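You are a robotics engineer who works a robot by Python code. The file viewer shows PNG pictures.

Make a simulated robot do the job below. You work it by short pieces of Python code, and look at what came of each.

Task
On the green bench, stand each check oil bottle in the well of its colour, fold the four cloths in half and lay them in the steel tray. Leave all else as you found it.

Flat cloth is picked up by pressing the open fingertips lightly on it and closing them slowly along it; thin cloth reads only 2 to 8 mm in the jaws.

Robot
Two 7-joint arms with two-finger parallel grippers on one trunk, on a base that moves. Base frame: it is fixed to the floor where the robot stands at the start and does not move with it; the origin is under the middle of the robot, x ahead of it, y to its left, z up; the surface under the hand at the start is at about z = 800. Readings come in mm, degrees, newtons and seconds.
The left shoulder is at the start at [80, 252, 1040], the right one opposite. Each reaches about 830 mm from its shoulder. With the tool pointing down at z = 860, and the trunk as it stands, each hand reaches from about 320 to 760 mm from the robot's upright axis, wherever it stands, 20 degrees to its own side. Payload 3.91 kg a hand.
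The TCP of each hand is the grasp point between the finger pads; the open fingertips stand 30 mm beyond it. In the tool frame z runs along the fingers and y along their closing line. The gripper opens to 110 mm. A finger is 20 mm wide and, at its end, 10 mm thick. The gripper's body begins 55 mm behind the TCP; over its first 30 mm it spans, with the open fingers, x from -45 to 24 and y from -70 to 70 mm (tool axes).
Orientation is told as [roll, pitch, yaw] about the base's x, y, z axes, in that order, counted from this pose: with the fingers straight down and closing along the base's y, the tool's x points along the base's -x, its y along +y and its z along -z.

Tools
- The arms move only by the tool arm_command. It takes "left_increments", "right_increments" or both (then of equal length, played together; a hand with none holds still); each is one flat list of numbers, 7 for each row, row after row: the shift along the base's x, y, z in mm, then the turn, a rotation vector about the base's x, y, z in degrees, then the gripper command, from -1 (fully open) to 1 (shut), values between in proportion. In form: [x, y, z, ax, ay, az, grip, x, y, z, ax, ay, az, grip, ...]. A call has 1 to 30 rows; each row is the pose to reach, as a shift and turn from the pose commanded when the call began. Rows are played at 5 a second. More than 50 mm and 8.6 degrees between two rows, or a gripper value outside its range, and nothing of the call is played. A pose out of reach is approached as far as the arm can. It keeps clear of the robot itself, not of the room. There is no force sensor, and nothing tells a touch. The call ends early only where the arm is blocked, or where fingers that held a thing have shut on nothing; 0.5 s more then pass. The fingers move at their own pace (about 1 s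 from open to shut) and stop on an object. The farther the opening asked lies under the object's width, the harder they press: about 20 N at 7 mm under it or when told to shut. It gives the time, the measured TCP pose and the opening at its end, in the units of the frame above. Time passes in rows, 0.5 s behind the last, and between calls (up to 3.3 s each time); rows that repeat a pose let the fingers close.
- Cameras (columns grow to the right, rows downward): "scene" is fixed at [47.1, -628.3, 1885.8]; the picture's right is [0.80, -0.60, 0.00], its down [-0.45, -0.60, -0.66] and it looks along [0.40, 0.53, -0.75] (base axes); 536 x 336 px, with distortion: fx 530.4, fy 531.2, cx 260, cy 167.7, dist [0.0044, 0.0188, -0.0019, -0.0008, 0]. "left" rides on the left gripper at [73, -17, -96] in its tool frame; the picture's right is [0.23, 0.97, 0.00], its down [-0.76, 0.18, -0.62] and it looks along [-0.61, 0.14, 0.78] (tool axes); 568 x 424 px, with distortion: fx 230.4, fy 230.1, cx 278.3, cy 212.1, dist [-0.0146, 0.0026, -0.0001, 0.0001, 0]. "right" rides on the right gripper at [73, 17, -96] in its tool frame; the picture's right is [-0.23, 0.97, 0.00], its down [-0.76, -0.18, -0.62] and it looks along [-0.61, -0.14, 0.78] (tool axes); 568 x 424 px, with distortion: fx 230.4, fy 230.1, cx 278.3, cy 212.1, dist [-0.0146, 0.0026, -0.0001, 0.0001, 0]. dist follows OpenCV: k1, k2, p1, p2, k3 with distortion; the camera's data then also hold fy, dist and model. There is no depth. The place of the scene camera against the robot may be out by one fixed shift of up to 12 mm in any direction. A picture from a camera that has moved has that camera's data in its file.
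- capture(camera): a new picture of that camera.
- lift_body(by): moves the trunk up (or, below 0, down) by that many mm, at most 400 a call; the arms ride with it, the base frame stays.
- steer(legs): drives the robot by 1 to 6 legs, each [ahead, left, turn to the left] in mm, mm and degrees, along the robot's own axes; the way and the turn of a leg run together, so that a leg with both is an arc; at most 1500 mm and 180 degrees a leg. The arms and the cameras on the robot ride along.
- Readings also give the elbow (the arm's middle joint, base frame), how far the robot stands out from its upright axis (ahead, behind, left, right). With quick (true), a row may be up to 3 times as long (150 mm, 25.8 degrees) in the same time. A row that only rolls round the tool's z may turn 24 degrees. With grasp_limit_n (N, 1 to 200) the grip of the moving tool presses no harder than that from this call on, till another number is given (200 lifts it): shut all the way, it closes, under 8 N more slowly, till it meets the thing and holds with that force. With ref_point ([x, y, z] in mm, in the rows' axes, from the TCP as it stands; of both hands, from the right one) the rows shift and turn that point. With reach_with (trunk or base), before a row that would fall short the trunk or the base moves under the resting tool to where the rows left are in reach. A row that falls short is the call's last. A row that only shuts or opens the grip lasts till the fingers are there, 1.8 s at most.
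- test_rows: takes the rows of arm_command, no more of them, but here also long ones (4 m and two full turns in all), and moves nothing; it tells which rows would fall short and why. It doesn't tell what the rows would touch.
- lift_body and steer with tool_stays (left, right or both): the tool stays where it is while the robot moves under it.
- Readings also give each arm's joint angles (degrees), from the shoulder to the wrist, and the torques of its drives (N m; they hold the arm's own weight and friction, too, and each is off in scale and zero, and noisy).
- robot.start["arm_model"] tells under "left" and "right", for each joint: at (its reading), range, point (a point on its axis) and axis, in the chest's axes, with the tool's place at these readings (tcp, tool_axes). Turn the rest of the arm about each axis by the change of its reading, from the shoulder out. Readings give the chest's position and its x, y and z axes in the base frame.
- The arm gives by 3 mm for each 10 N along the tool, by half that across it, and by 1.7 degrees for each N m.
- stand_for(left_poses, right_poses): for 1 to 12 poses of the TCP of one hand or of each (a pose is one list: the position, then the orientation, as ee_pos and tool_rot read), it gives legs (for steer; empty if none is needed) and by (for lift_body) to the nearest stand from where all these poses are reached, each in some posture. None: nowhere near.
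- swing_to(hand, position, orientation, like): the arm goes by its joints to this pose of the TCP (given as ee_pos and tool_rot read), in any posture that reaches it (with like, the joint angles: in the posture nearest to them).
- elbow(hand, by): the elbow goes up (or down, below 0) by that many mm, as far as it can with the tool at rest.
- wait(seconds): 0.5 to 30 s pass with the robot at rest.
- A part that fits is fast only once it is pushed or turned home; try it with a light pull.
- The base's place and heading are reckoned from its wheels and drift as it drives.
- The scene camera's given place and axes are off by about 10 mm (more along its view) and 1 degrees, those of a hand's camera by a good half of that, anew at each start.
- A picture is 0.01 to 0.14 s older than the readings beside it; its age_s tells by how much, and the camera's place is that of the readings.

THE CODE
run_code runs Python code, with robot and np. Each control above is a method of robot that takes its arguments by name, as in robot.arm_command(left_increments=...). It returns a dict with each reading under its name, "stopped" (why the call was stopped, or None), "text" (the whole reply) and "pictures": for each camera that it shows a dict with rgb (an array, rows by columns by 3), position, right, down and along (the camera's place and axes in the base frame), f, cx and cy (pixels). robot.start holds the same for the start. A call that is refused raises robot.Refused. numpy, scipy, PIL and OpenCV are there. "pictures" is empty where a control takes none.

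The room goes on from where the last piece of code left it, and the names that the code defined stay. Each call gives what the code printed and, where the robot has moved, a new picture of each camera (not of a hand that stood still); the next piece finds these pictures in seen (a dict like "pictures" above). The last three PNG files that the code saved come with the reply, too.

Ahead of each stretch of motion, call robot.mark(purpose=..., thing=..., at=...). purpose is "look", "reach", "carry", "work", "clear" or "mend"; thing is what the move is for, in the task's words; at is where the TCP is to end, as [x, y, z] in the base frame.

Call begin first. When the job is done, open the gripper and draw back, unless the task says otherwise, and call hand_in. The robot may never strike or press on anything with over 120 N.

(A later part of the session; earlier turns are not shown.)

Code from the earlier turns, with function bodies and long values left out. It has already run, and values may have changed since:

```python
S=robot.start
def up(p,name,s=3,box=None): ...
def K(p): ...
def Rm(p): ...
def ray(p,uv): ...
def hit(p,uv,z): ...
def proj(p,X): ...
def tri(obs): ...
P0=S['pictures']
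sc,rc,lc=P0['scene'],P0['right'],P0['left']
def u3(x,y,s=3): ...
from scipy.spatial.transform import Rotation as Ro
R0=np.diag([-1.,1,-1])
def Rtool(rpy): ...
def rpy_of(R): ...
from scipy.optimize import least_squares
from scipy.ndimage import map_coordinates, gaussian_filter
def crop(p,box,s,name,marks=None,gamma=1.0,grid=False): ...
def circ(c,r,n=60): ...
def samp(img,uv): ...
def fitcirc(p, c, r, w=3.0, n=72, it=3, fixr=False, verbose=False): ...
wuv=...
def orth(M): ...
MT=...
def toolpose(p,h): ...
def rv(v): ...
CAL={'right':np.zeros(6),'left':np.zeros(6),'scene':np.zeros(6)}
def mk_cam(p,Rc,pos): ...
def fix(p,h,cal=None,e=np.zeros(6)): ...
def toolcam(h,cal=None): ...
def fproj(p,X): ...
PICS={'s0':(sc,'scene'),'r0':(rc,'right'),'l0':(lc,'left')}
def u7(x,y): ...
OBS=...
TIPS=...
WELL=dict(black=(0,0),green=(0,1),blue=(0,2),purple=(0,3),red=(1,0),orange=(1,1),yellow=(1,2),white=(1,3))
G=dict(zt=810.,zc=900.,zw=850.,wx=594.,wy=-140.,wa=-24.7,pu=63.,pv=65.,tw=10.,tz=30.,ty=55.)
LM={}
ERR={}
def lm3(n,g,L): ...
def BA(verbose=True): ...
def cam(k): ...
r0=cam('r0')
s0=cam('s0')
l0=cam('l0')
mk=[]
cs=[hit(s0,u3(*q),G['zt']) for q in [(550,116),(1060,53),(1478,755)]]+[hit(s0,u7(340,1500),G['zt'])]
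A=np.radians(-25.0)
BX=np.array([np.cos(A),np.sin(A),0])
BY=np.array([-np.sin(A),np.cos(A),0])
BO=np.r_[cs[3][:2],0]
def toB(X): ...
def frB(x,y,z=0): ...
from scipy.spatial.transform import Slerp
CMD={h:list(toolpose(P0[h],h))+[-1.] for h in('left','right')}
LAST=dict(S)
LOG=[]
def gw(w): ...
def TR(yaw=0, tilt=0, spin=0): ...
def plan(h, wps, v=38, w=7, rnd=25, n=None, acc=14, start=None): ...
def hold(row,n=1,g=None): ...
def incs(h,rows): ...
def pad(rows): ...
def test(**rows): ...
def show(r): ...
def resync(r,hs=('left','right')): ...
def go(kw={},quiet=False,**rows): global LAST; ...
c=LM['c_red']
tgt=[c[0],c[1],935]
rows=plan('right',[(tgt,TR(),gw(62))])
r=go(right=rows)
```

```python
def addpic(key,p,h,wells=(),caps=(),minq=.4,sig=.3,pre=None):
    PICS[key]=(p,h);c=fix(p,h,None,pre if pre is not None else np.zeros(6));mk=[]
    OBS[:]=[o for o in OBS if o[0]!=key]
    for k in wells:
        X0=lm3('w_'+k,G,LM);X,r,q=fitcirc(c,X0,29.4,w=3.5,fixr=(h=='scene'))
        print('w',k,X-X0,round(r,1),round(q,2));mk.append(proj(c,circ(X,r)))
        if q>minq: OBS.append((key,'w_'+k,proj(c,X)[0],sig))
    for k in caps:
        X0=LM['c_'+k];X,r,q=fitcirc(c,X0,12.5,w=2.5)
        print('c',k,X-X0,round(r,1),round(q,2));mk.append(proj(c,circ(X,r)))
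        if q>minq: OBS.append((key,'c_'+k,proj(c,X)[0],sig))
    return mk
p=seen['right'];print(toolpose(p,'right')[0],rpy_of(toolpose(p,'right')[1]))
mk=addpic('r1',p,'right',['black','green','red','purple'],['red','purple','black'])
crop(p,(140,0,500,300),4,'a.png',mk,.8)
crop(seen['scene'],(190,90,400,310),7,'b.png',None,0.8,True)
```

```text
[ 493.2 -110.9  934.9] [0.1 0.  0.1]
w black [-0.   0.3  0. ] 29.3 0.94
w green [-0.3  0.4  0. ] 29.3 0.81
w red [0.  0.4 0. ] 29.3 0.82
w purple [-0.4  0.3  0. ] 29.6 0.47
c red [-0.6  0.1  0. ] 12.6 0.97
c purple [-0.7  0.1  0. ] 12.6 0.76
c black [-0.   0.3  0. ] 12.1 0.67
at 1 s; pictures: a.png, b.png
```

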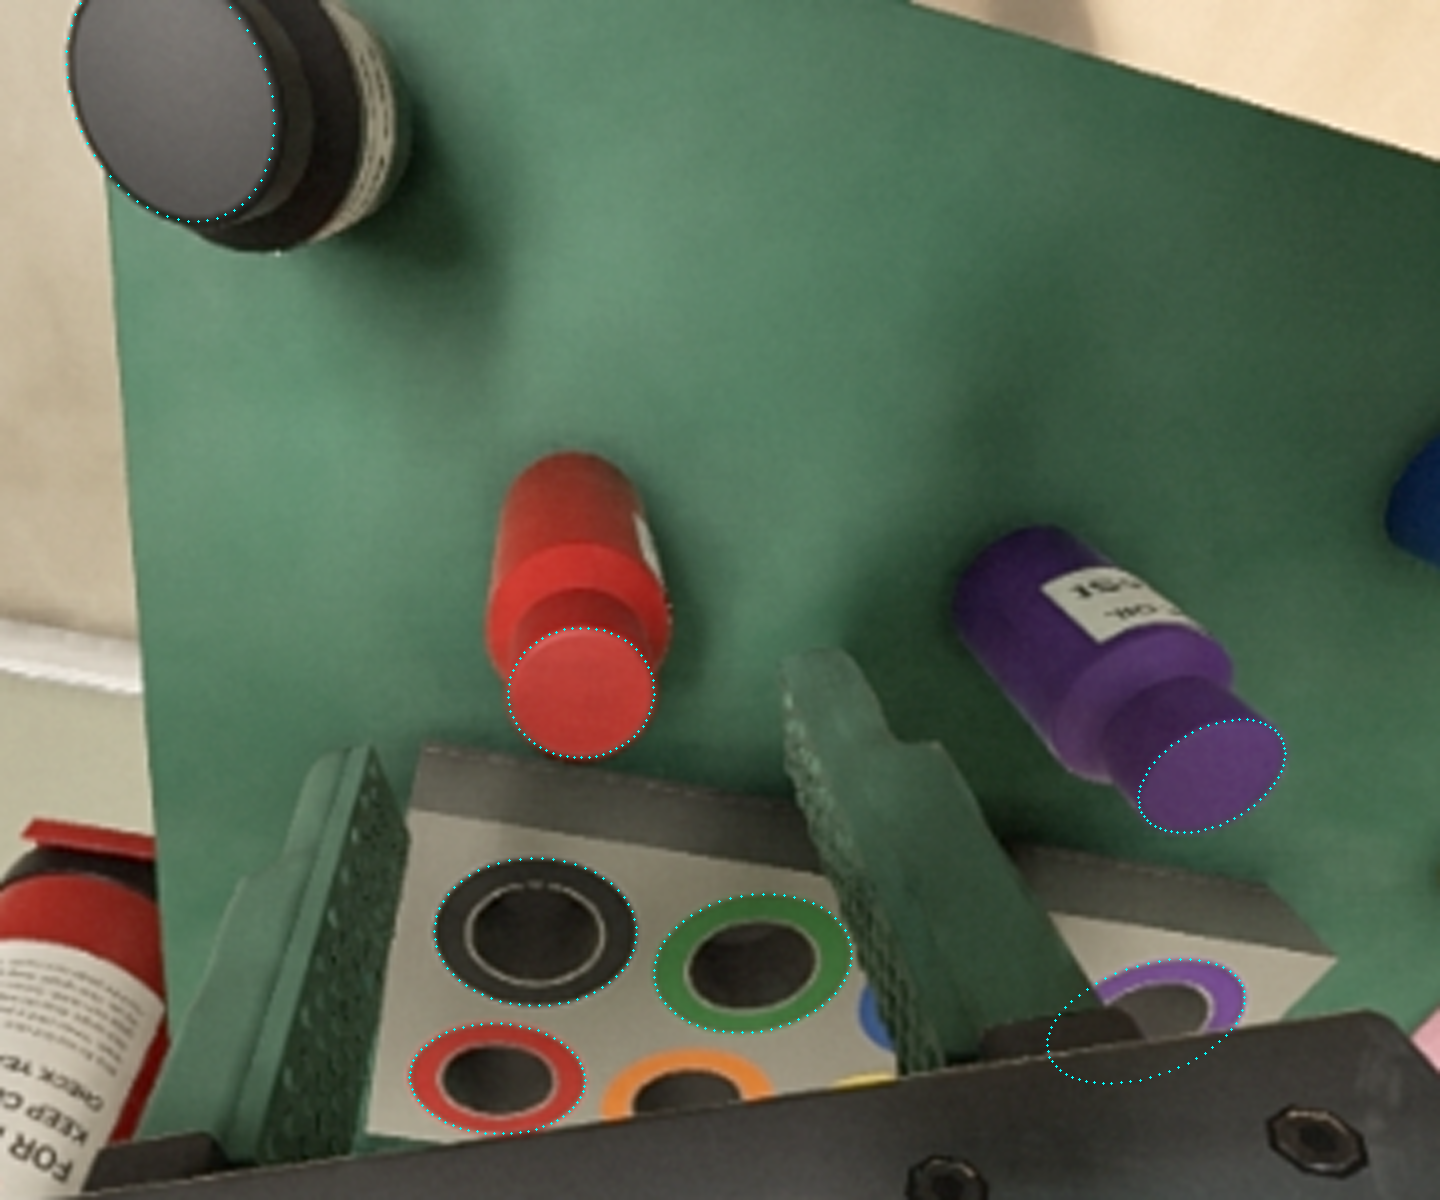

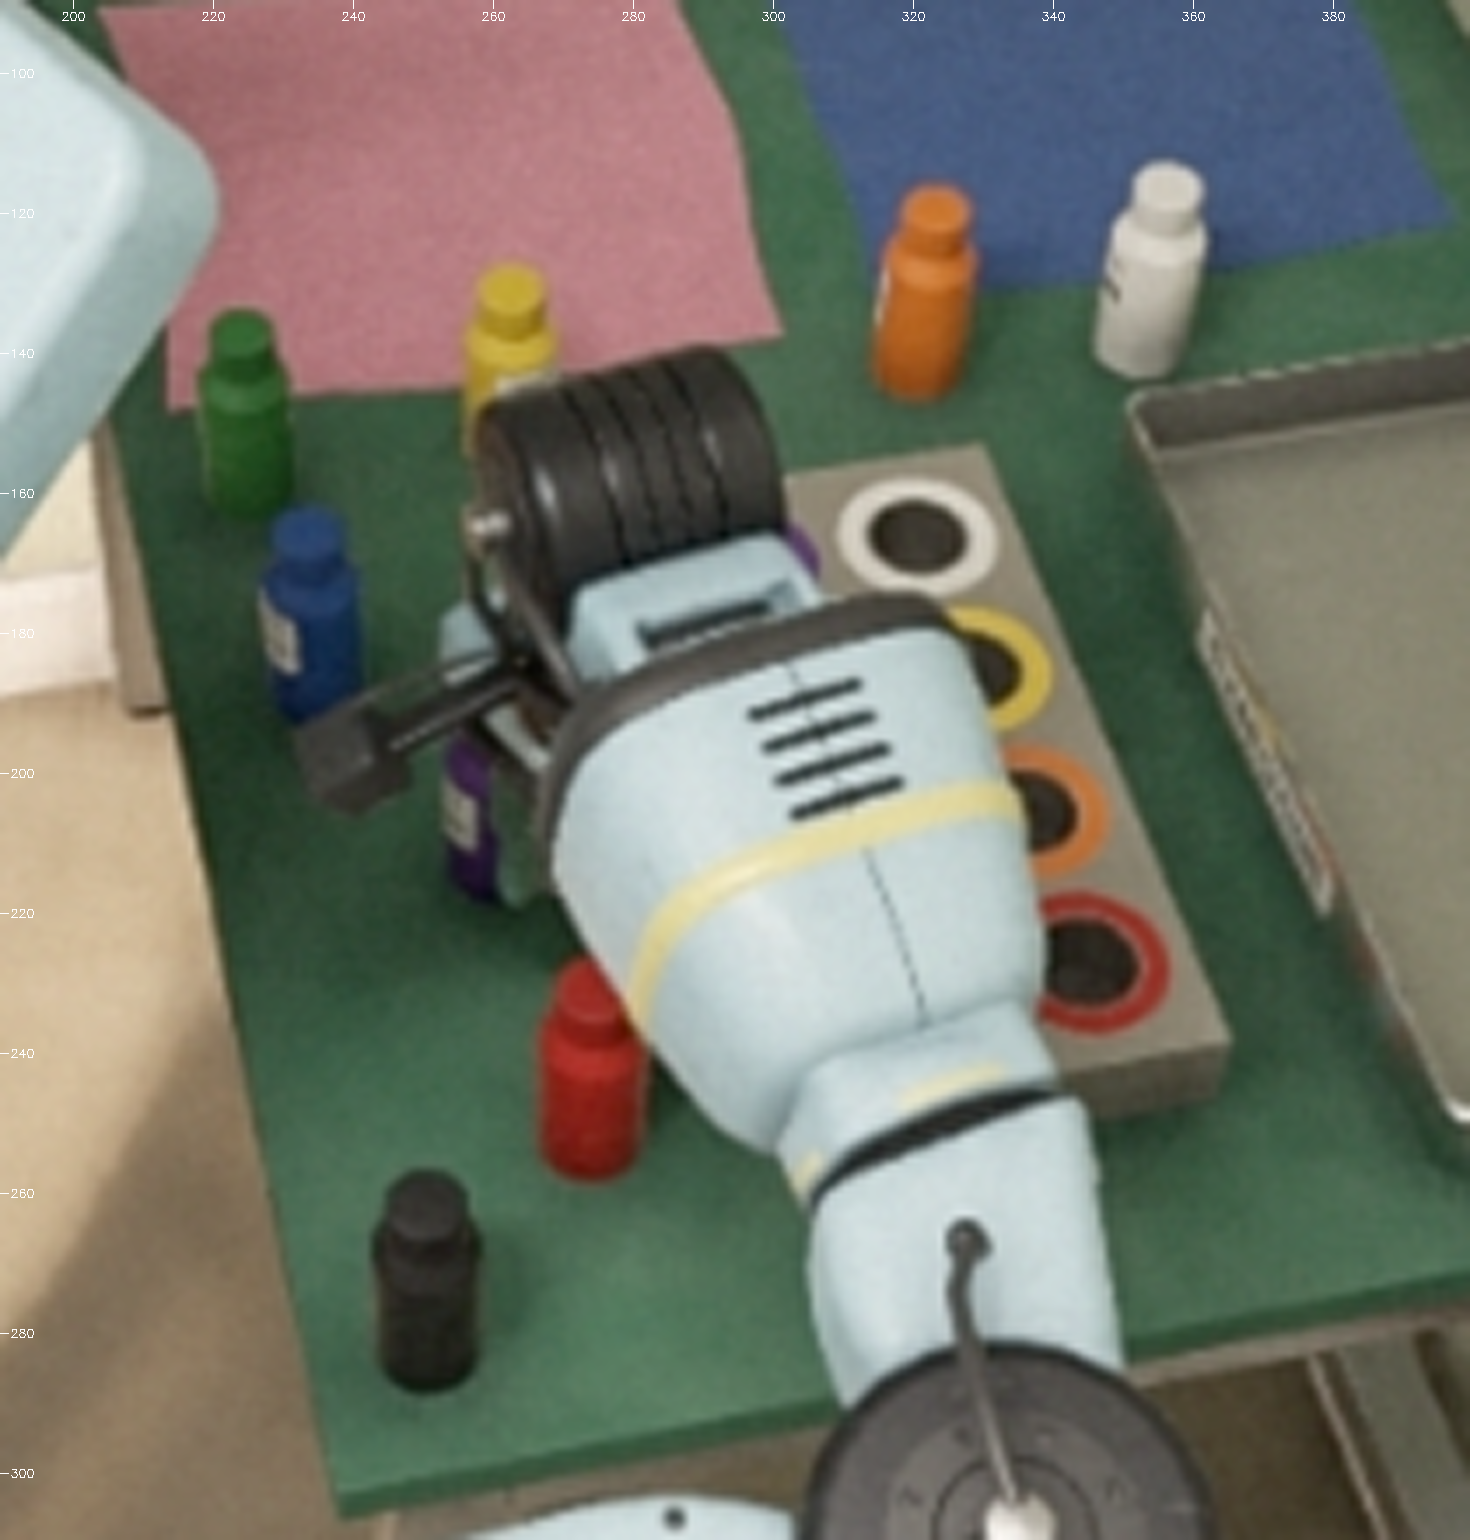

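```python
s1=seen['scene'];c=fix(s1,'scene')
X,r_,q=fitcirc(c,lm3('w_white',G,LM),29.4,w=5);print(X,r_,q);OBS.append(('s0','w_white',proj(c,X)[0],.3))
OBS+=[('s0','c_yellow',u7(513,288),.4),('s0','t_pink_fr',u7(786,334),.5),('s0','k_fl',u7(984,443),.5)]
BA()
def well(k): return lm3('w_'+k,G,LM)
c=LM['c_red'];w=well('red');print(c,w)
g=np.array([c[0],c[1],872.])
rows=plan('right',[(g,TR(),None)],v=30,acc=12);rows+=hold(rows[-1],1,1.)
r=go(right=rows+hold(rows[-1],2))
```

```text
[741.2   6.  833.5] 29.73216429810804 0.6111111111111112
cost 79.1014449165263 {'right': array([-0.45,  0.26, -0.45,  3.68, -2.75,  2.31]), 'left': array([ 0.06, -0.5 , -0.36, -1.28,  3.21,  1.1 ]), 'scene': array([ 0.13, -0.12, -0.25,  7.48, -5.46, -8.86])} 
leftoff [ 0.08 -0.02  0.06  1.37  1.78 -2.92] 
 {'zt': 799.5, 'zc': 886.8, 'zw': 833.9, 'wx': 595.0, 'wy': -145.4, 'wa': -25.1, 'pu': 65.8, 'pv': 68.0, 'tw': 9.2, 'tz': 29.9, 'ty': 55.1}
{'r0': array([-0.02,  0.02,  0.03, -0.36, -0.03,  0.25]), 'l0': array([ 0.1 , -0.03,  0.07,  1.52,  1.97, -3.21]), 'r1': array([ 0.01,  0.02, -0.03,  0.16, -0.12,  0.1 ])}
big [('r0', 't_pink_fr', array([-0.1,  4.3])), ('s0', 't_pink_fr', array([-13.9,   0.6]))]
tips [[ 0.1  0.1  0.1 -0.3 -0.4  0.4 -0.3  0.4]
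 [-0.1 -0.1 -0.7  1.1 -0.  -0.2  0.5 -0.2]]
sd [0.3 0.2 0.2 0.7 0.7 1.1 0.4 0.4 0.2 0.9 1.1 1.1 0.3 0.3 0.2 6.4 6.2 8.9
 3.8 2.  2.7 1.9 1.1 0.2 0.6 0.7 0.1 0.7 0.3]
[ 493.2 -110.5  886.8] [ 656.6 -174.2  833.9]
t 3.8 stopped None base [-0.8, -1.2, 0.2] chest [63.4, -0.0, 1052.6]
  left [453.0, 201.7, 992.7] [-0.3, -0.4, -0.1] w 110.0 cmd [454.1 201.9 993.8] elbow [344.0, 458.2, 1046.2] q [121.3, 42.5, -61.3, 113.8, 99.8, -115.0, 72.9] tq [16.0, 0.79, 7.98, -0.63, 0.08, 0.05, 0.02]
  right [493.0, -109.9, 872.8] [0.2, 0.0, 0.2] w 34.7 cmd [ 493.2 -110.5  872. ] elbow [381.1, -397.0, 1032.0] q [121.0, 30.8, -83.4, 105.2, -90.6, 95.6, -105.9] tq [17.52, 0.23, 8.47, 1.88, 0.13, -0.04, -0.09]
at 4 s; pictures: scene, right
```

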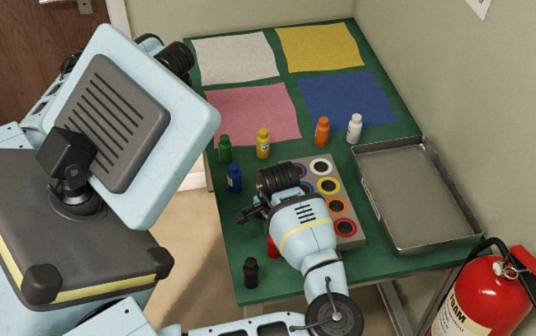

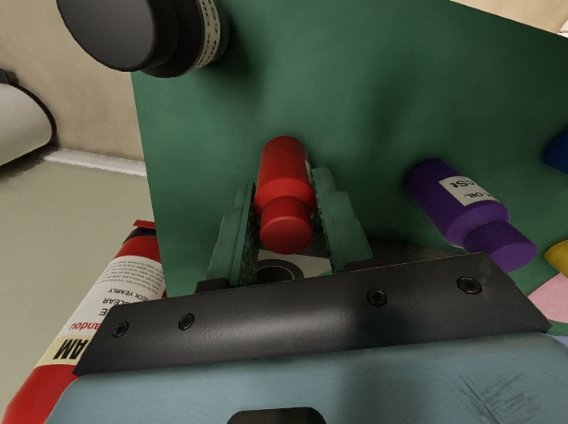

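```python
OBS[:]=[o for o in OBS if not(o[0]=='r0' and o[1]=='t_pink_fr')]
BA(False);w=well('red');g=CMD['right'][0].copy()
hv=np.array([w[0],w[1],872+34+6.])
rows=plan('right',[(g+[0,0,62],None,None),(hv+[0,0,22],None,None),(hv,None,None)],rnd=22)
print(len(rows),test(right=rows))
robot.mark(purpose='carry',thing='red check oil bottle',at=[float(w[0]),float(w[1]),874.])
r=go(right=rows)
```

```text
10 every row is in reach
t 6.1 stopped None base [-0.8, -1.2, 0.2] chest [63.6, -0.0, 1052.1]
  left [453.1, 201.6, 992.7] [-0.3, -0.4, -0.1] w 110.0 cmd [454.1 201.9 993.8] elbow [343.9, 457.1, 1046.1] q [121.4, 42.5, -61.2, 113.8, 99.9, -115.1, 72.9] tq [15.1, 0.73, 7.98, -0.65, -0.01, 0.03, -0.04]
  right [656.6, -172.8, 913.1] [-0.1, 0.0, 0.3] w 34.7 cmd [ 656.8 -174.2  912. ] elbow [402.1, -341.0, 1059.9] q [126.3, 20.6, -83.0, 59.8, -91.9, 98.3, -141.1] tq [21.51, 0.32, 7.16, 1.95, 0.07, -0.15, -0.03]
at 6 s; pictures: scene, right
```

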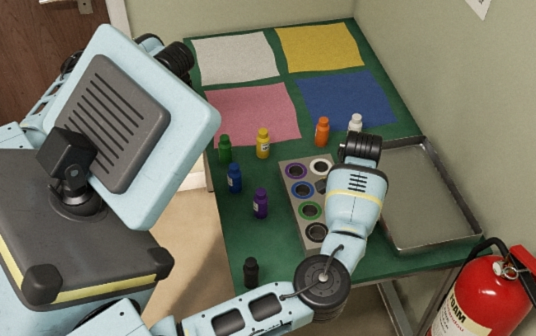

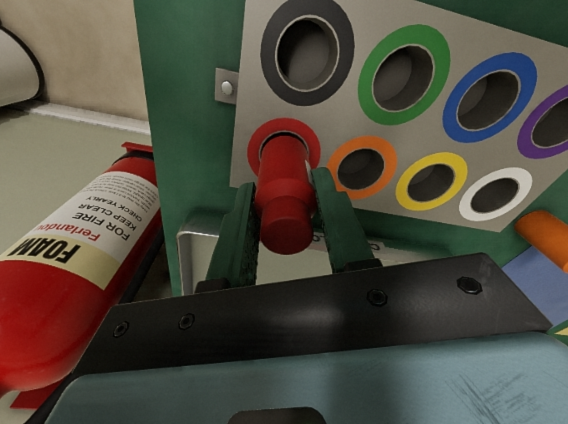

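```python
p=seen['right'];print(toolpose(p,'right')[0],rpy_of(toolpose(p,'right')[1]))
mk=addpic('r2',p,'right',['black','green','blue','purple','red','orange','yellow','white'],[])
BA()
c=cam('r2');t,R=toolpose(p,'right');e=ERR['r2'];t=t+e[3:]
def fitarc(p,c,r,a0,a1,w=2.5,n=50,it=3):
    img=gaussian_filter(p['rgb'].astype(float),(0.5,0.5,0)); c=np.array(c,float)
    a=np.radians(np.linspace(a0,a1,n));D=np.c_[np.cos(a),np.sin(a),0*a]
    for _ in range(it):
        t=np.linspace(-w,w,41);pts=[]
        for d in D:
            v=samp(img,proj(p,c+np.outer(r+t,d)));g=gaussian_filter(np.linalg.norm(np.gradient(v,axis=0),axis=1),1.5);k=g.argmax()
            if 0<k<40: pts.append(c+(r+t[k])*d)
        pts=np.array(pts);s=least_squares(lambda x:np.hypot(pts[:,0]-x[0],pts[:,1]-x[1])-r,c[:2],loss='cauchy',f_scale=.3);c[:2]=s.x;w=max(w*.7,1.2)
    return c,(np.abs(s.fun)<.4).sum()/n
top,rr,q=fitcirc(c,t+[0,0,14.5],12.5,w=2);print('cap',top-t,rr,q)
bot,q=fitarc(c,t+[0,0,-72.5],17.5,110,250,w=1.5);print('bot',bot-t,q,'well',well('red'),'well-bot',well('red')-bot)
mk=[proj(c,circ(top,12.5)),proj(c,circ(bot,17.5)),proj(c,circ(well('red'),29.3)),proj(c,circ(well('red'),19))]
crop(p,(225,100,345,265),9,'a.png',mk,.7)
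for k in('black','green','blue'): print(k,fitcirc(c,well(k),18.7,w=1.2))
crop(p,(250,0,460,130),7,'b.png',[proj(c,circ(well(k)-[0,0,dz],19)) for k in('black','green') for dz in(0,30)],.6)
```

```text
[ 656.9 -173.7  912.7] [-0.2 -0.   0.2]
w black [ 0.5 -0.2  0. ] 29.1 0.81
w green [ 0.1 -0.5  0. ] 29.1 1.0
w blue [-0.3 -1.   0. ] 29.1 1.0
w purple [-0.8 -1.5  0. ] 29.1 0.5
w red [0.2 0.1 0. ] 29.2 0.69
w orange [-0.2 -0.1  0. ] 29.1 0.76
w yellow [-0.6 -0.5  0. ] 29.3 0.96
w white [-1.1 -0.9  0. ] 29.3 0.93
cost 15.72082749236755 {'right': array([-0.57,  0.16, -0.46,  3.51, -3.11,  2.15]), 'left': array([ 0.06, -0.6 , -0.37, -1.34,  2.92,  1.14]), 'scene': array([ 0.1 , -0.1 , -0.21,  6.41, -7.6 , -7.28])} 
leftoff [ 0.1  -0.02  0.09  1.39  1.91 -3.3 ] 
 {'zt': 800.3, 'zc': 886.1, 'zw': 832.5, 'wx': 595.7, 'wy': -145.3, 'wa': -25.0, 'pu': 66.1, 'pv': 68.2, 'tw': 9.2, 'tz': 29.9, 'ty': 55.1}
{'r0': array([-0.04,  0.01,  0.08, -0.23, -0.05,  0.19]), 'l0': array([ 0.13, -0.02,  0.11,  1.54,  2.12, -3.62]), 'r1': array([-0.03,  0.04,  0.  ,  0.13, -0.  , -0.16]), 'r2': array([ 0.07, -0.01, -0.08, -0.1 , -0.1 ,  0.34])}
big []
tips [[ 0.1  0.1  0.1 -0.3 -0.4  0.3 -0.3  0.4]
 [-0.1 -0.1 -0.7  1.1 -0.  -0.2  0.5 -0.2]]
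sd [0.2 0.2 0.1 0.6 0.5 1.  0.4 0.4 0.2 0.9 1.1 1.1 0.3 0.2 0.2 5.4 5.2 7.
 3.1 1.6 1.8 1.  0.7 0.2 0.4 0.4 0.1 0.7 0.3]
cap [ 0.1 -0.4 14.5] 12.105939283305828 0.7083333333333334
bot [ -0.9   0.1 -72.5] 0.86 well [ 657.5 -174.1  832.5] well-bot [ 1.5 -0.4 -8. ]
black (array([ 596.5, -145. ,  832.5]), np.float64(19.592189628845194), np.float64(0.7916666666666666))
green (array([623.5, -85.5, 832.5]), np.float64(18.89949879120142), np.float64(0.9861111111111112))
blue (array([651.4, -25.7, 832.5]), np.float64(18.876133595874315), np.float64(0.9861111111111112))
at 6 s; pictures: a.png, b.png
```

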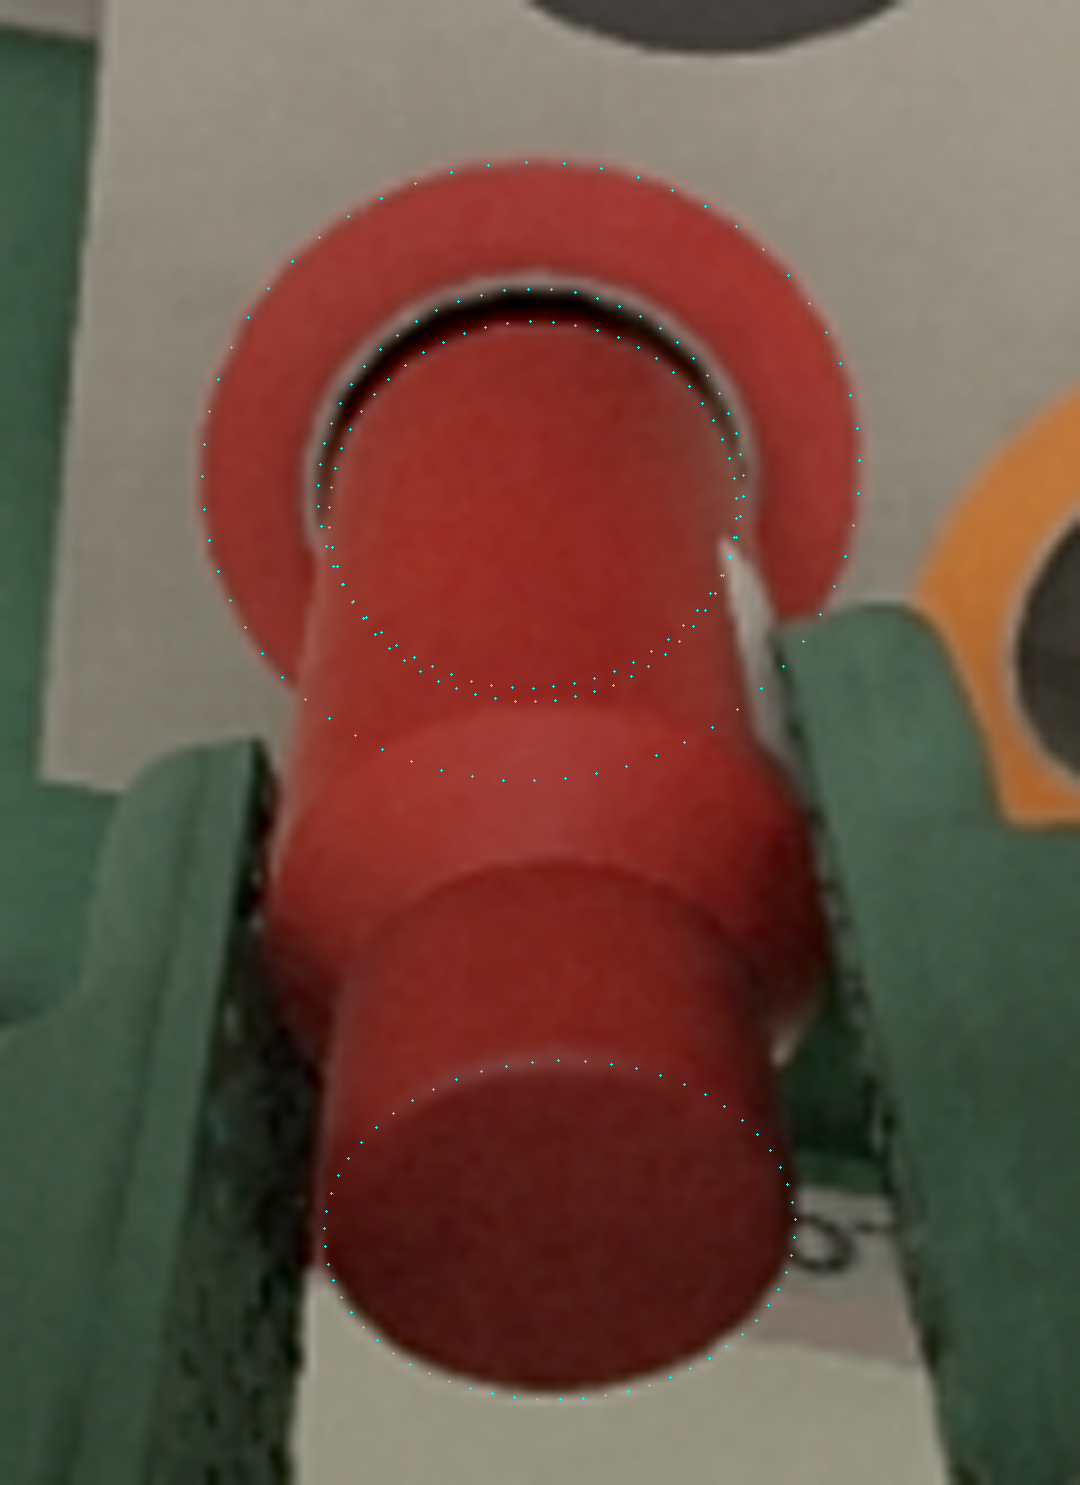

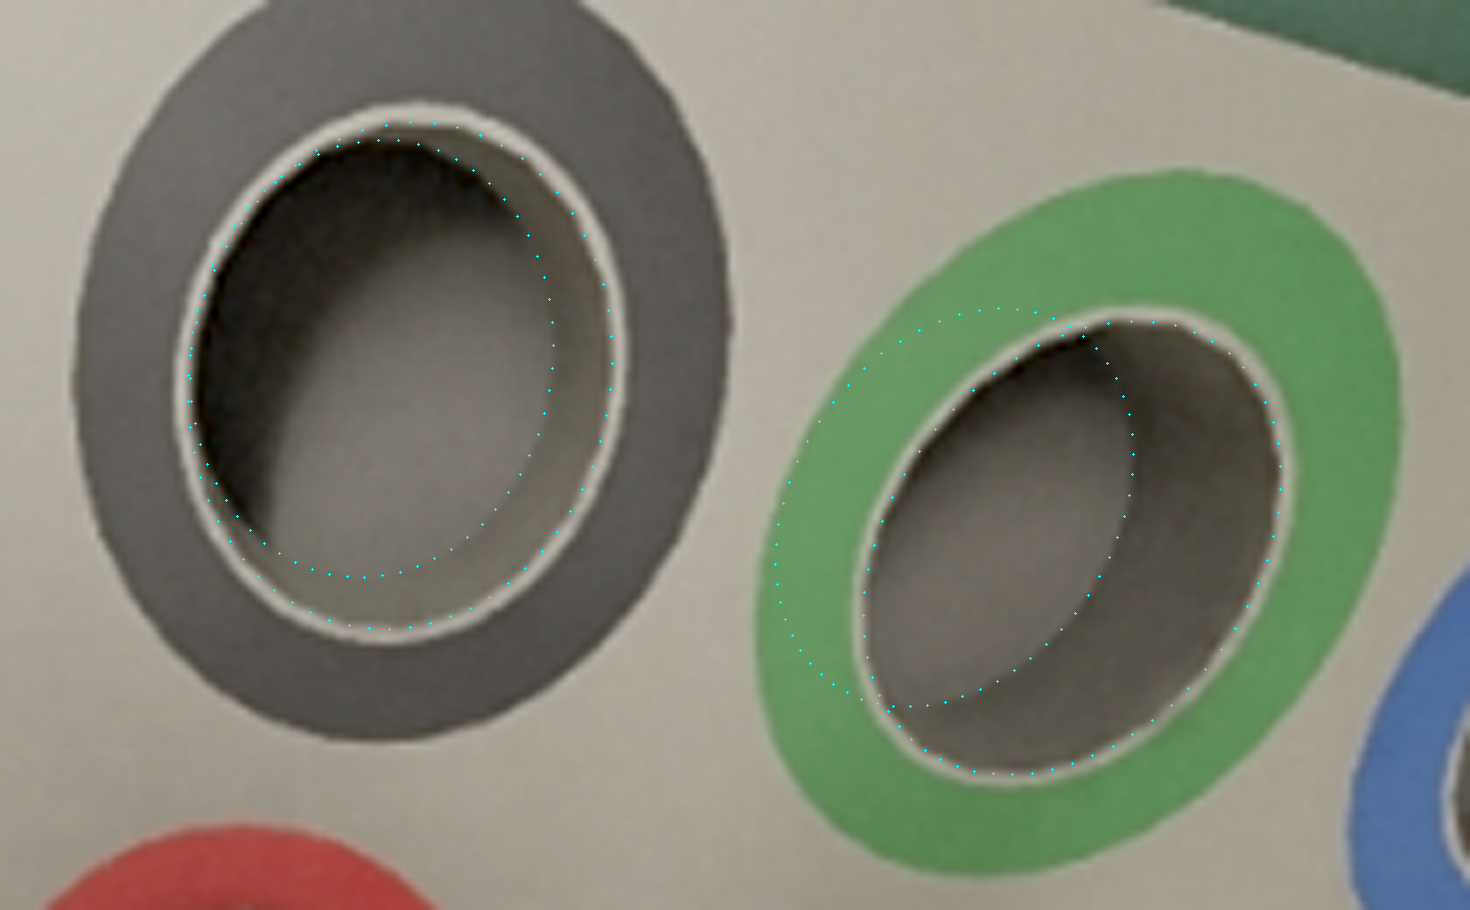

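```python
p0=CMD['right'][0].copy();d=np.array([1.1,-.4,0])
rows=[(p0+d+[0,0,-dz],TR(),1.) for dz in(2,6,11,18,27,34,37.5)]
r=go(right=rows)
```

```text
t 7.8 stopped None base [-0.8, -1.2, 0.2] chest [63.0, 0.1, 1052.2]
  left [452.5, 201.8, 993.0] [-0.3, -0.4, -0.1] w 110.0 cmd [454.1 201.9 993.8] elbow [343.9, 457.1, 1046.1] q [121.4, 42.5, -61.2, 113.8, 99.9, -115.1, 72.9] tq [14.66, 0.83, 7.71, -0.83, 0.05, 0.08, 0.03]
  right [656.9, -173.3, 878.6] [-0.2, -0.1, 0.2] w 34.7 cmd [ 657.9 -174.6  874.5] elbow [401.1, -344.0, 1042.0] q [123.2, 21.1, -83.9, 60.7, -93.4, 95.1, -140.9] tq [18.87, -0.28, 5.58, 2.17, 0.16, -0.19, -0.04]
at 8 s; pictures: scene, right
```

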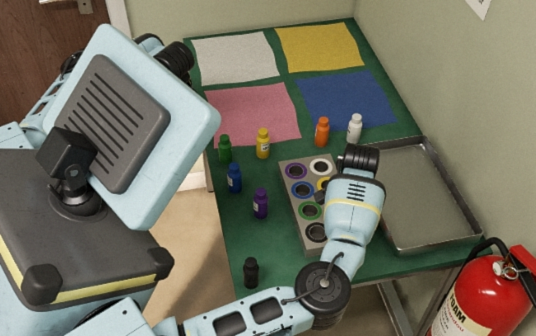

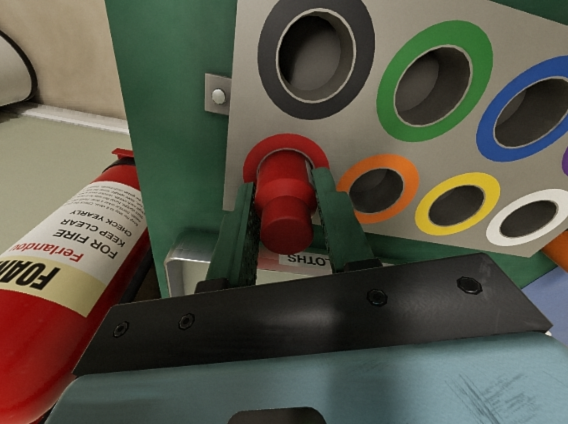

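```python
p=seen['right'];print(toolpose(p,'right')[0],rpy_of(toolpose(p,'right')[1]))
mk=addpic('r3',p,'right',['black','green','blue','orange','yellow','white'],[])
BA()
c=cam('r3');t,R=toolpose(p,'right');e=ERR['r3'];t=t+e[3:]
w=well('red');print(w,t)
crop(p,(225,110,345,265),8,'a.png',[proj(c,circ(w,19)),proj(c,circ(w,17.5)),proj(c,circ(t+[0,0,14],12.5))],.7)
crop(p,(250,0,480,140),7,'b.png',[proj(c,circ(well(k)-[0,0,dz],19)) for k in('black','green') for dz in(0,30)],.6)
```

```text
[ 657.3 -174.3  877.9] [-0.2 -0.1  0.2]
w black [0.1 0.3 0. ] 29.4 0.75
w green [-0.   0.2  0. ] 29.3 1.0
w blue [-0.2  0.   0. ] 29.3 0.68
w orange [-0.1  0.4  0. ] 29.4 0.79
w yellow [-0.3  0.3  0. ] 29.4 0.94
w white [-0.6  0.2  0. ] 29.5 0.75
cost 16.130255273079953 {'right': array([-0.6 ,  0.13, -0.47,  3.47, -3.2 ,  2.11]), 'left': array([ 0.05, -0.62, -0.37, -1.37,  2.86,  1.14]), 'scene': array([ 0.09, -0.06, -0.2 ,  6.86, -8.13, -7.38])} 
leftoff [ 0.1  -0.01  0.1   1.26  2.   -3.24] 
 {'zt': 800.3, 'zc': 886.1, 'zw': 832.4, 'wx': 595.8, 'wy': -145.2, 'wa': -25.0, 'pu': 66.1, 'pv': 68.1, 'tw': 9.2, 'tz': 29.9, 'ty': 55.1}
{'r0': array([-0.05,  0.01,  0.1 , -0.19, -0.  ,  0.19]), 'l0': array([ 0.13, -0.02,  0.12,  1.4 ,  2.21, -3.56]), 'r1': array([-0.04,  0.04,  0.02,  0.14,  0.07, -0.17]), 'r2': array([ 0.07, -0.01, -0.05, -0.01,  0.07,  0.2 ]), 'r3': array([ 0.03,  0.01, -0.06, -0.13, -0.3 ,  0.15])}
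big []
tips [[ 0.1  0.1  0.1 -0.3 -0.4  0.3 -0.3  0.4]
 [-0.1 -0.1 -0.7  1.1 -0.  -0.2  0.5 -0.2]]
sd [0.1 0.1 0.1 0.6 0.5 1.  0.4 0.4 0.2 0.9 1.1 1.1 0.2 0.2 0.2 5.2 5.  6.7
 3.  1.4 1.5 0.8 0.6 0.2 0.3 0.4 0.1 0.7 0.3]
[ 657.5 -173.9  832.4] [ 657.2 -174.6  878. ]
at 8 s; pictures: a.png, b.png
```

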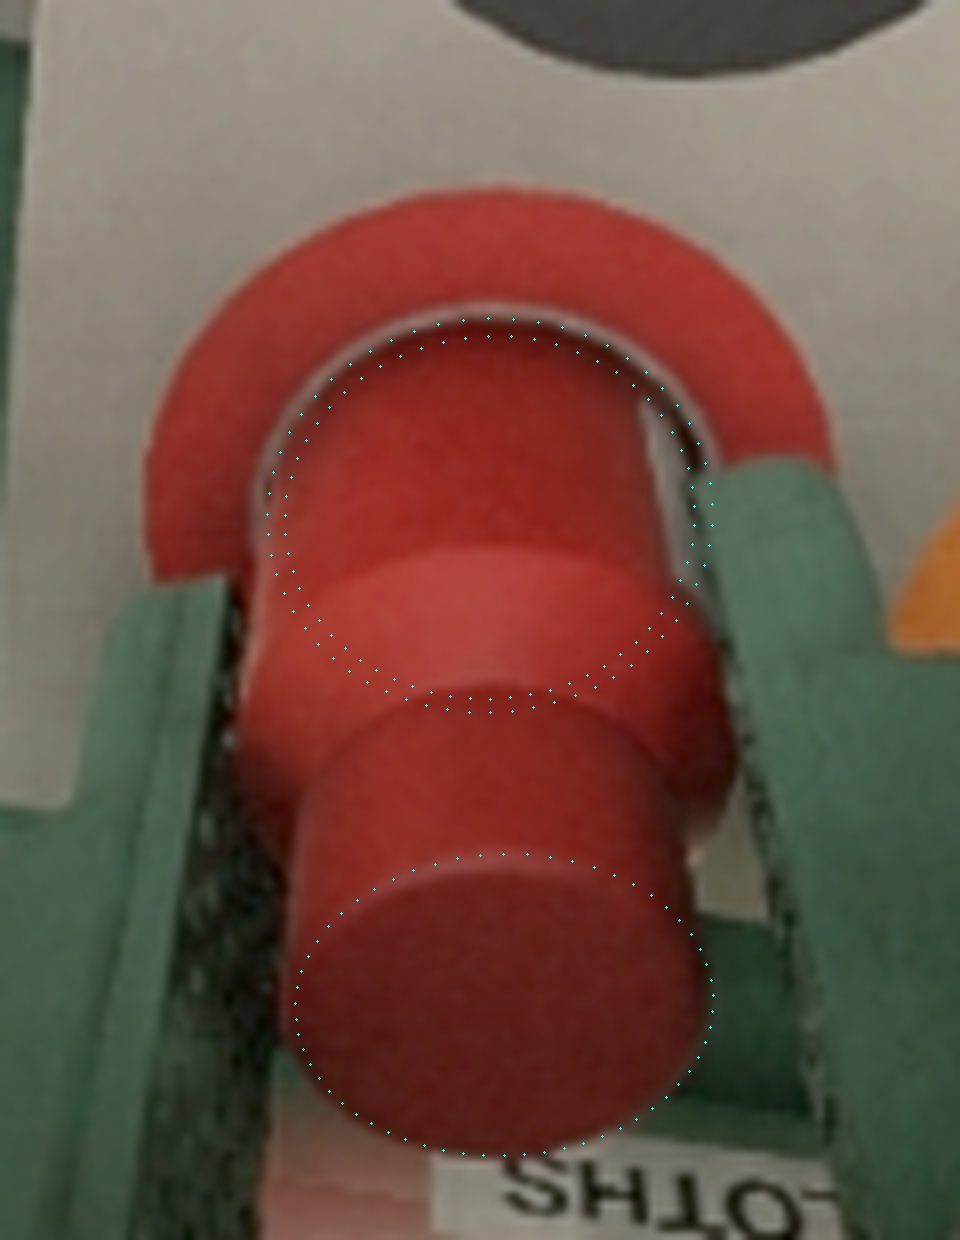

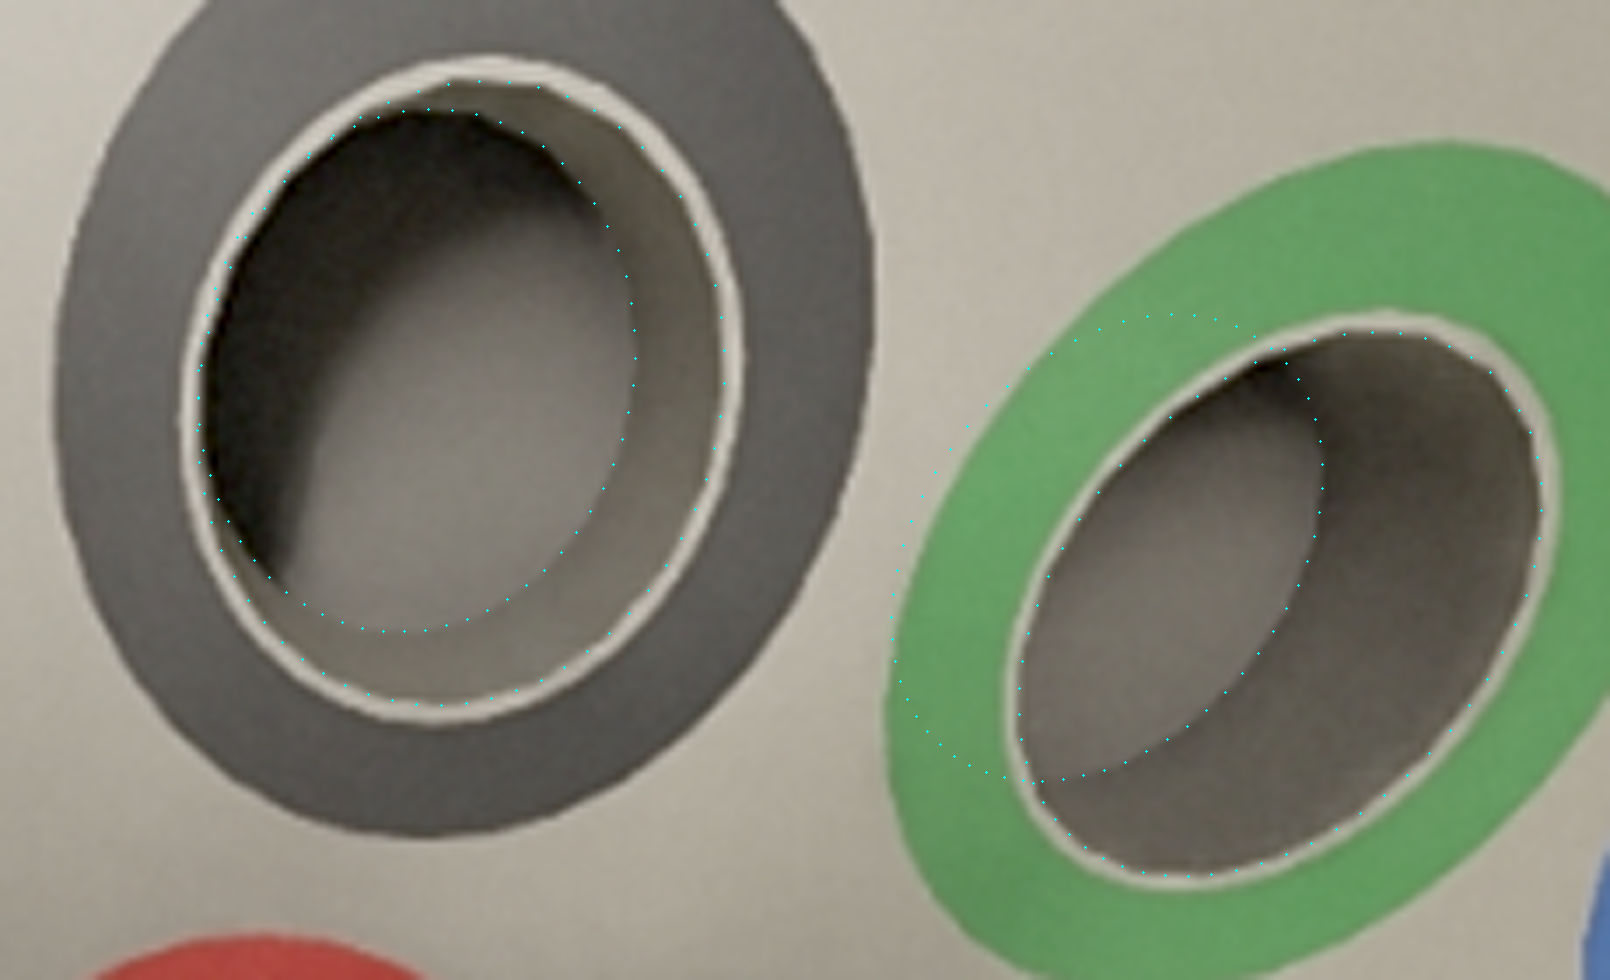

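```python
def mark(purpose,thing,at): robot.mark(purpose=purpose,thing=thing,at=[round(float(v),1) for v in at])
def release(h,name,wd=56):
    p0=CMD[h][0]+[0,0,1.5];mark('clear',name+' check oil bottle',p0+[0,0,60])
    go({},True,**{h:[(p0,CMD[h][1],gw(wd))]})
release('right','red')
c=LM['c_black'];g=np.array([c[0],c[1],870.]);p0=CMD['right'][0].copy()
mark('reach','black check oil bottle',g)
rows=plan('right',[(p0+[0,0,72],None,gw(56)),(g+[0,0,78],TR(),gw(62)),(g,None,None)],v=42,rnd=22)
print(len(rows),test(right=rows))
go(right=rows+hold(rows[-1],1,1.))
```

```text
13 every row is in reach
t 12.4 stopped None base [-0.8, -1.2, 0.2] chest [63.5, -0.0, 1052.3]
  left [453.0, 201.7, 992.7] [-0.3, -0.4, -0.1] w 110.0 cmd [454.1 201.9 993.8] elbow [343.9, 457.1, 1046.1] q [121.3, 42.5, -61.2, 113.8, 99.8, -115.1, 72.9] tq [15.05, 0.51, 7.59, -0.63, 0.04, 0.04, 0.02]
  right [402.0, -140.0, 870.4] [0.1, -0.1, 0.3] w 34.9 cmd [ 402.8 -141.1  870. ] elbow [354.1, -444.0, 1031.0] q [120.6, 40.1, -83.1, 126.8, -88.8, 95.3, -93.7] tq [15.25, -0.22, 7.59, 1.5, 0.12, -0.1, -0.07]
at 12 s; pictures: scene, right
```

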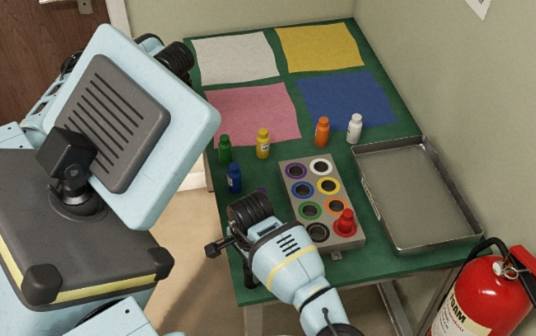

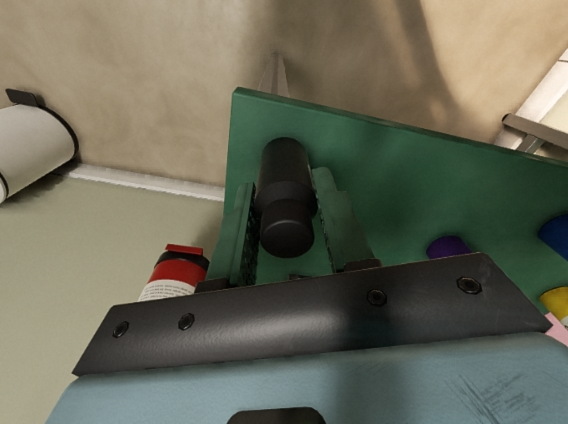

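```python
ZT=797.3
HELD={}
def note_grasp(h):
    p=robot.capture(camera=h)['pictures'][h];t,R=toolpose(p,h);return t,R
def aim(h,name,dzb,key,wells,arc=(110,250),axis=None,ez=None):
    # offset of the held bottle's bottom from its well, from one picture at rest
    p=robot.capture(camera=h)['pictures'][h]
    addpic(key,p,h,wells,[],pre=ERR.get('l0') if h=='left' else None);BA(False)
    c=cam(key);t,R=toolpose(p,h);t=t+ERR[key][3:];w=well(name)
    b0=t+(axis if axis is not None else np.zeros(3))+[0,0,-dzb]
    bot,q=fitarc(c,b0,17.5,*arc,w=1.8)
    print('tcp',t,'bot-b0',bot-b0,round(q,2),'well-bot',w-bot,'well-b0',w-b0,'err',ERR[key])
    u=proj(c,w)[0]
    crop(p,(u[0]-60,u[1]-50,u[0]+60,u[1]+115),7,'a.png',[proj(c,circ(bot,17.5)),proj(c,circ(w,29.3)),proj(c,circ(w,19)),proj(c,circ(b0+[0,0,88.8],12.5))],.6)
    return w-bot,w-b0
t,R=note_grasp('right');dzb=t[2]-ZT;print(t,dzb)
w=well('black');g=CMD['right'][0].copy();hv=np.array([w[0],w[1],w[2]+6+dzb])
rows=plan('right',[(g+[0,0,62],None,None),(hv+[0,0,22],None,None),(hv,None,None)],rnd=22)
mark('carry','black check oil bottle',hv-[0,0,36]);go(right=rows)
d=aim('right','black',dzb,'r4',['black','green','blue','purple','orange','yellow'])
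```

```text
[ 402.4 -140.6  870. ] 72.6797945631215
t 15.0 stopped None base [-0.8, -1.2, 0.2] chest [63.5, 0.0, 1053.3]
  left [453.1, 201.7, 992.7] [-0.3, -0.4, -0.1] w 110.0 cmd [454.1 201.9 993.8] elbow [343.0, 458.0, 1046.1] q [121.2, 42.5, -61.3, 113.8, 99.7, -115.0, 72.8] tq [15.74, 0.87, 7.81, -0.7, 0.03, 0.04, -0.01]
  right [595.8, -143.8, 911.5] [-0.2, -0.2, 0.3] w 34.9 cmd [ 595.8 -145.2  911.1] elbow [391.9, -370.9, 1057.1] q [125.4, 26.0, -82.7, 79.8, -90.0, 98.4, -126.4] tq [20.23, 0.31, 8.34, 2.18, 0.15, -0.12, -0.06]
w black [0. 0. 0.] 29.4 0.71
w green [0.  0.1 0. ] 29.4 0.78
w blue [0.  0.1 0. ] 29.4 0.97
w purple [0.1 0.2 0. ] 29.4 0.92
w orange [0.1 0.1 0. ] 29.4 0.29
w yellow [0.1 0.1 0. ] 29.6 0.62
tcp [ 596.  -144.7  911.1] bot-b0 [ 0.1 -0.6  0. ] 0.66 well-bot [-0.3  0.2 -6. ] well-b0 [-0.2 -0.4 -6. ] err [-0.   0.  -0.   0.  -0.  -0.1]
at 15 s; pictures: scene, right, a.png
```

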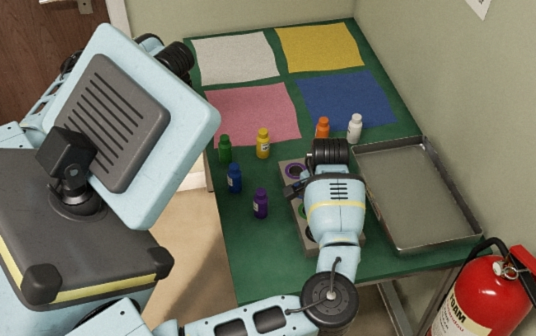

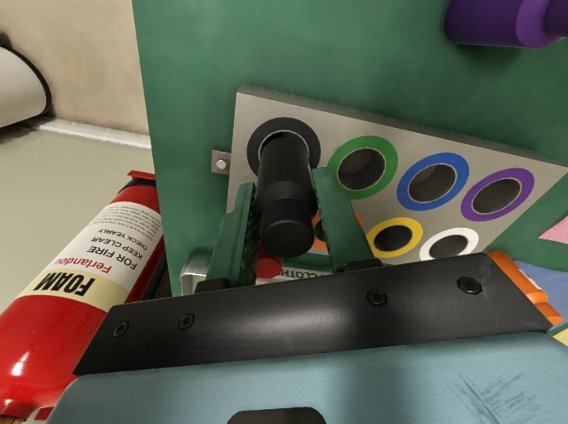

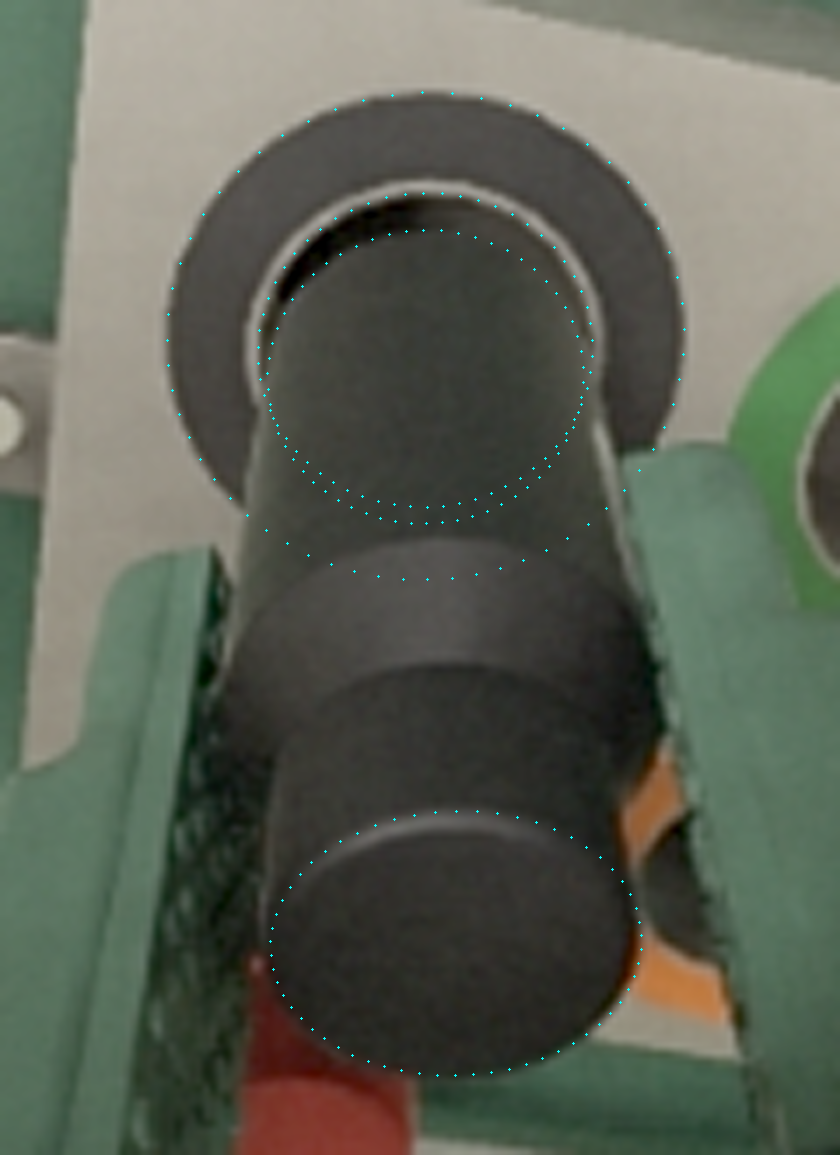

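```python
def seat(h,d,depth=36.):
    p0=CMD[h][0].copy();d=np.array([d[0],d[1],0]);R=CMD[h][1];z0=LAST[h+'_ee_pos'][2]
    rows=[(p0+d+[0,0,-f*(depth+.7)],R,1.) for f in(.06,.17,.32,.55,.8,.95,1)]
    r=go({},True,**{h:rows});sunk=z0-r[h+'_ee_pos'][2];print('sunk',round(sunk,1),'of',round(depth,1),r[h+'_ee_pos'],r[h+'_gripper_width'])
    assert sunk>depth-3.5
seat('right',d[0]*.7+d[1]*.3,36)
release('right','black')
def gpose(c,yaw,tilt,z=870.):
    a=np.radians(yaw);off=18*np.sin(np.radians(tilt))*np.array([np.cos(a),np.sin(a),0])
    return np.array([c[0],c[1],z])-off,TR(yaw,tilt),off
g,R,off=gpose(LM['c_purple'],25,20);p0=CMD['right'][0].copy()
mark('reach','purple check oil bottle',g)
rows=plan('right',[(p0+[0,0,72],None,gw(56)),(g+[0,0,75],R,gw(62)),(g,None,None)],v=42,rnd=22)
print(len(rows),test(right=rows))
r=go(right=rows+hold(rows[-1],1,1.))
```

```text
sunk 35.4 of 36 [594.9, -144.5, 876.1] 34.9
12 every row is in reach
t 21.1 stopped None base [-0.8, -1.2, 0.2] chest [63.8, 0.1, 1050.8]
  left [453.0, 201.7, 992.7] [-0.3, -0.4, -0.1] w 110.0 cmd [454.1 201.9 993.8] elbow [344.1, 457.1, 1045.1] q [121.5, 42.4, -61.1, 113.7, 100.0, -115.2, 73.0] tq [15.24, 0.9, 8.01, -0.9, 0.06, 0.04, -0.09]
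  right [531.6, -1.4, 870.9] [0.1, -20.1, 25.2] w 34.7 cmd [532.2  -2.3 870. ] elbow [404.9, -330.0, 1033.2] q [122.1, 18.6, -86.6, 101.7, -107.8, 82.4, -121.6] tq [18.24, 0.24, 8.71, 2.01, -0.03, -0.4, -0.06]
at 21 s; pictures: scene, right
```

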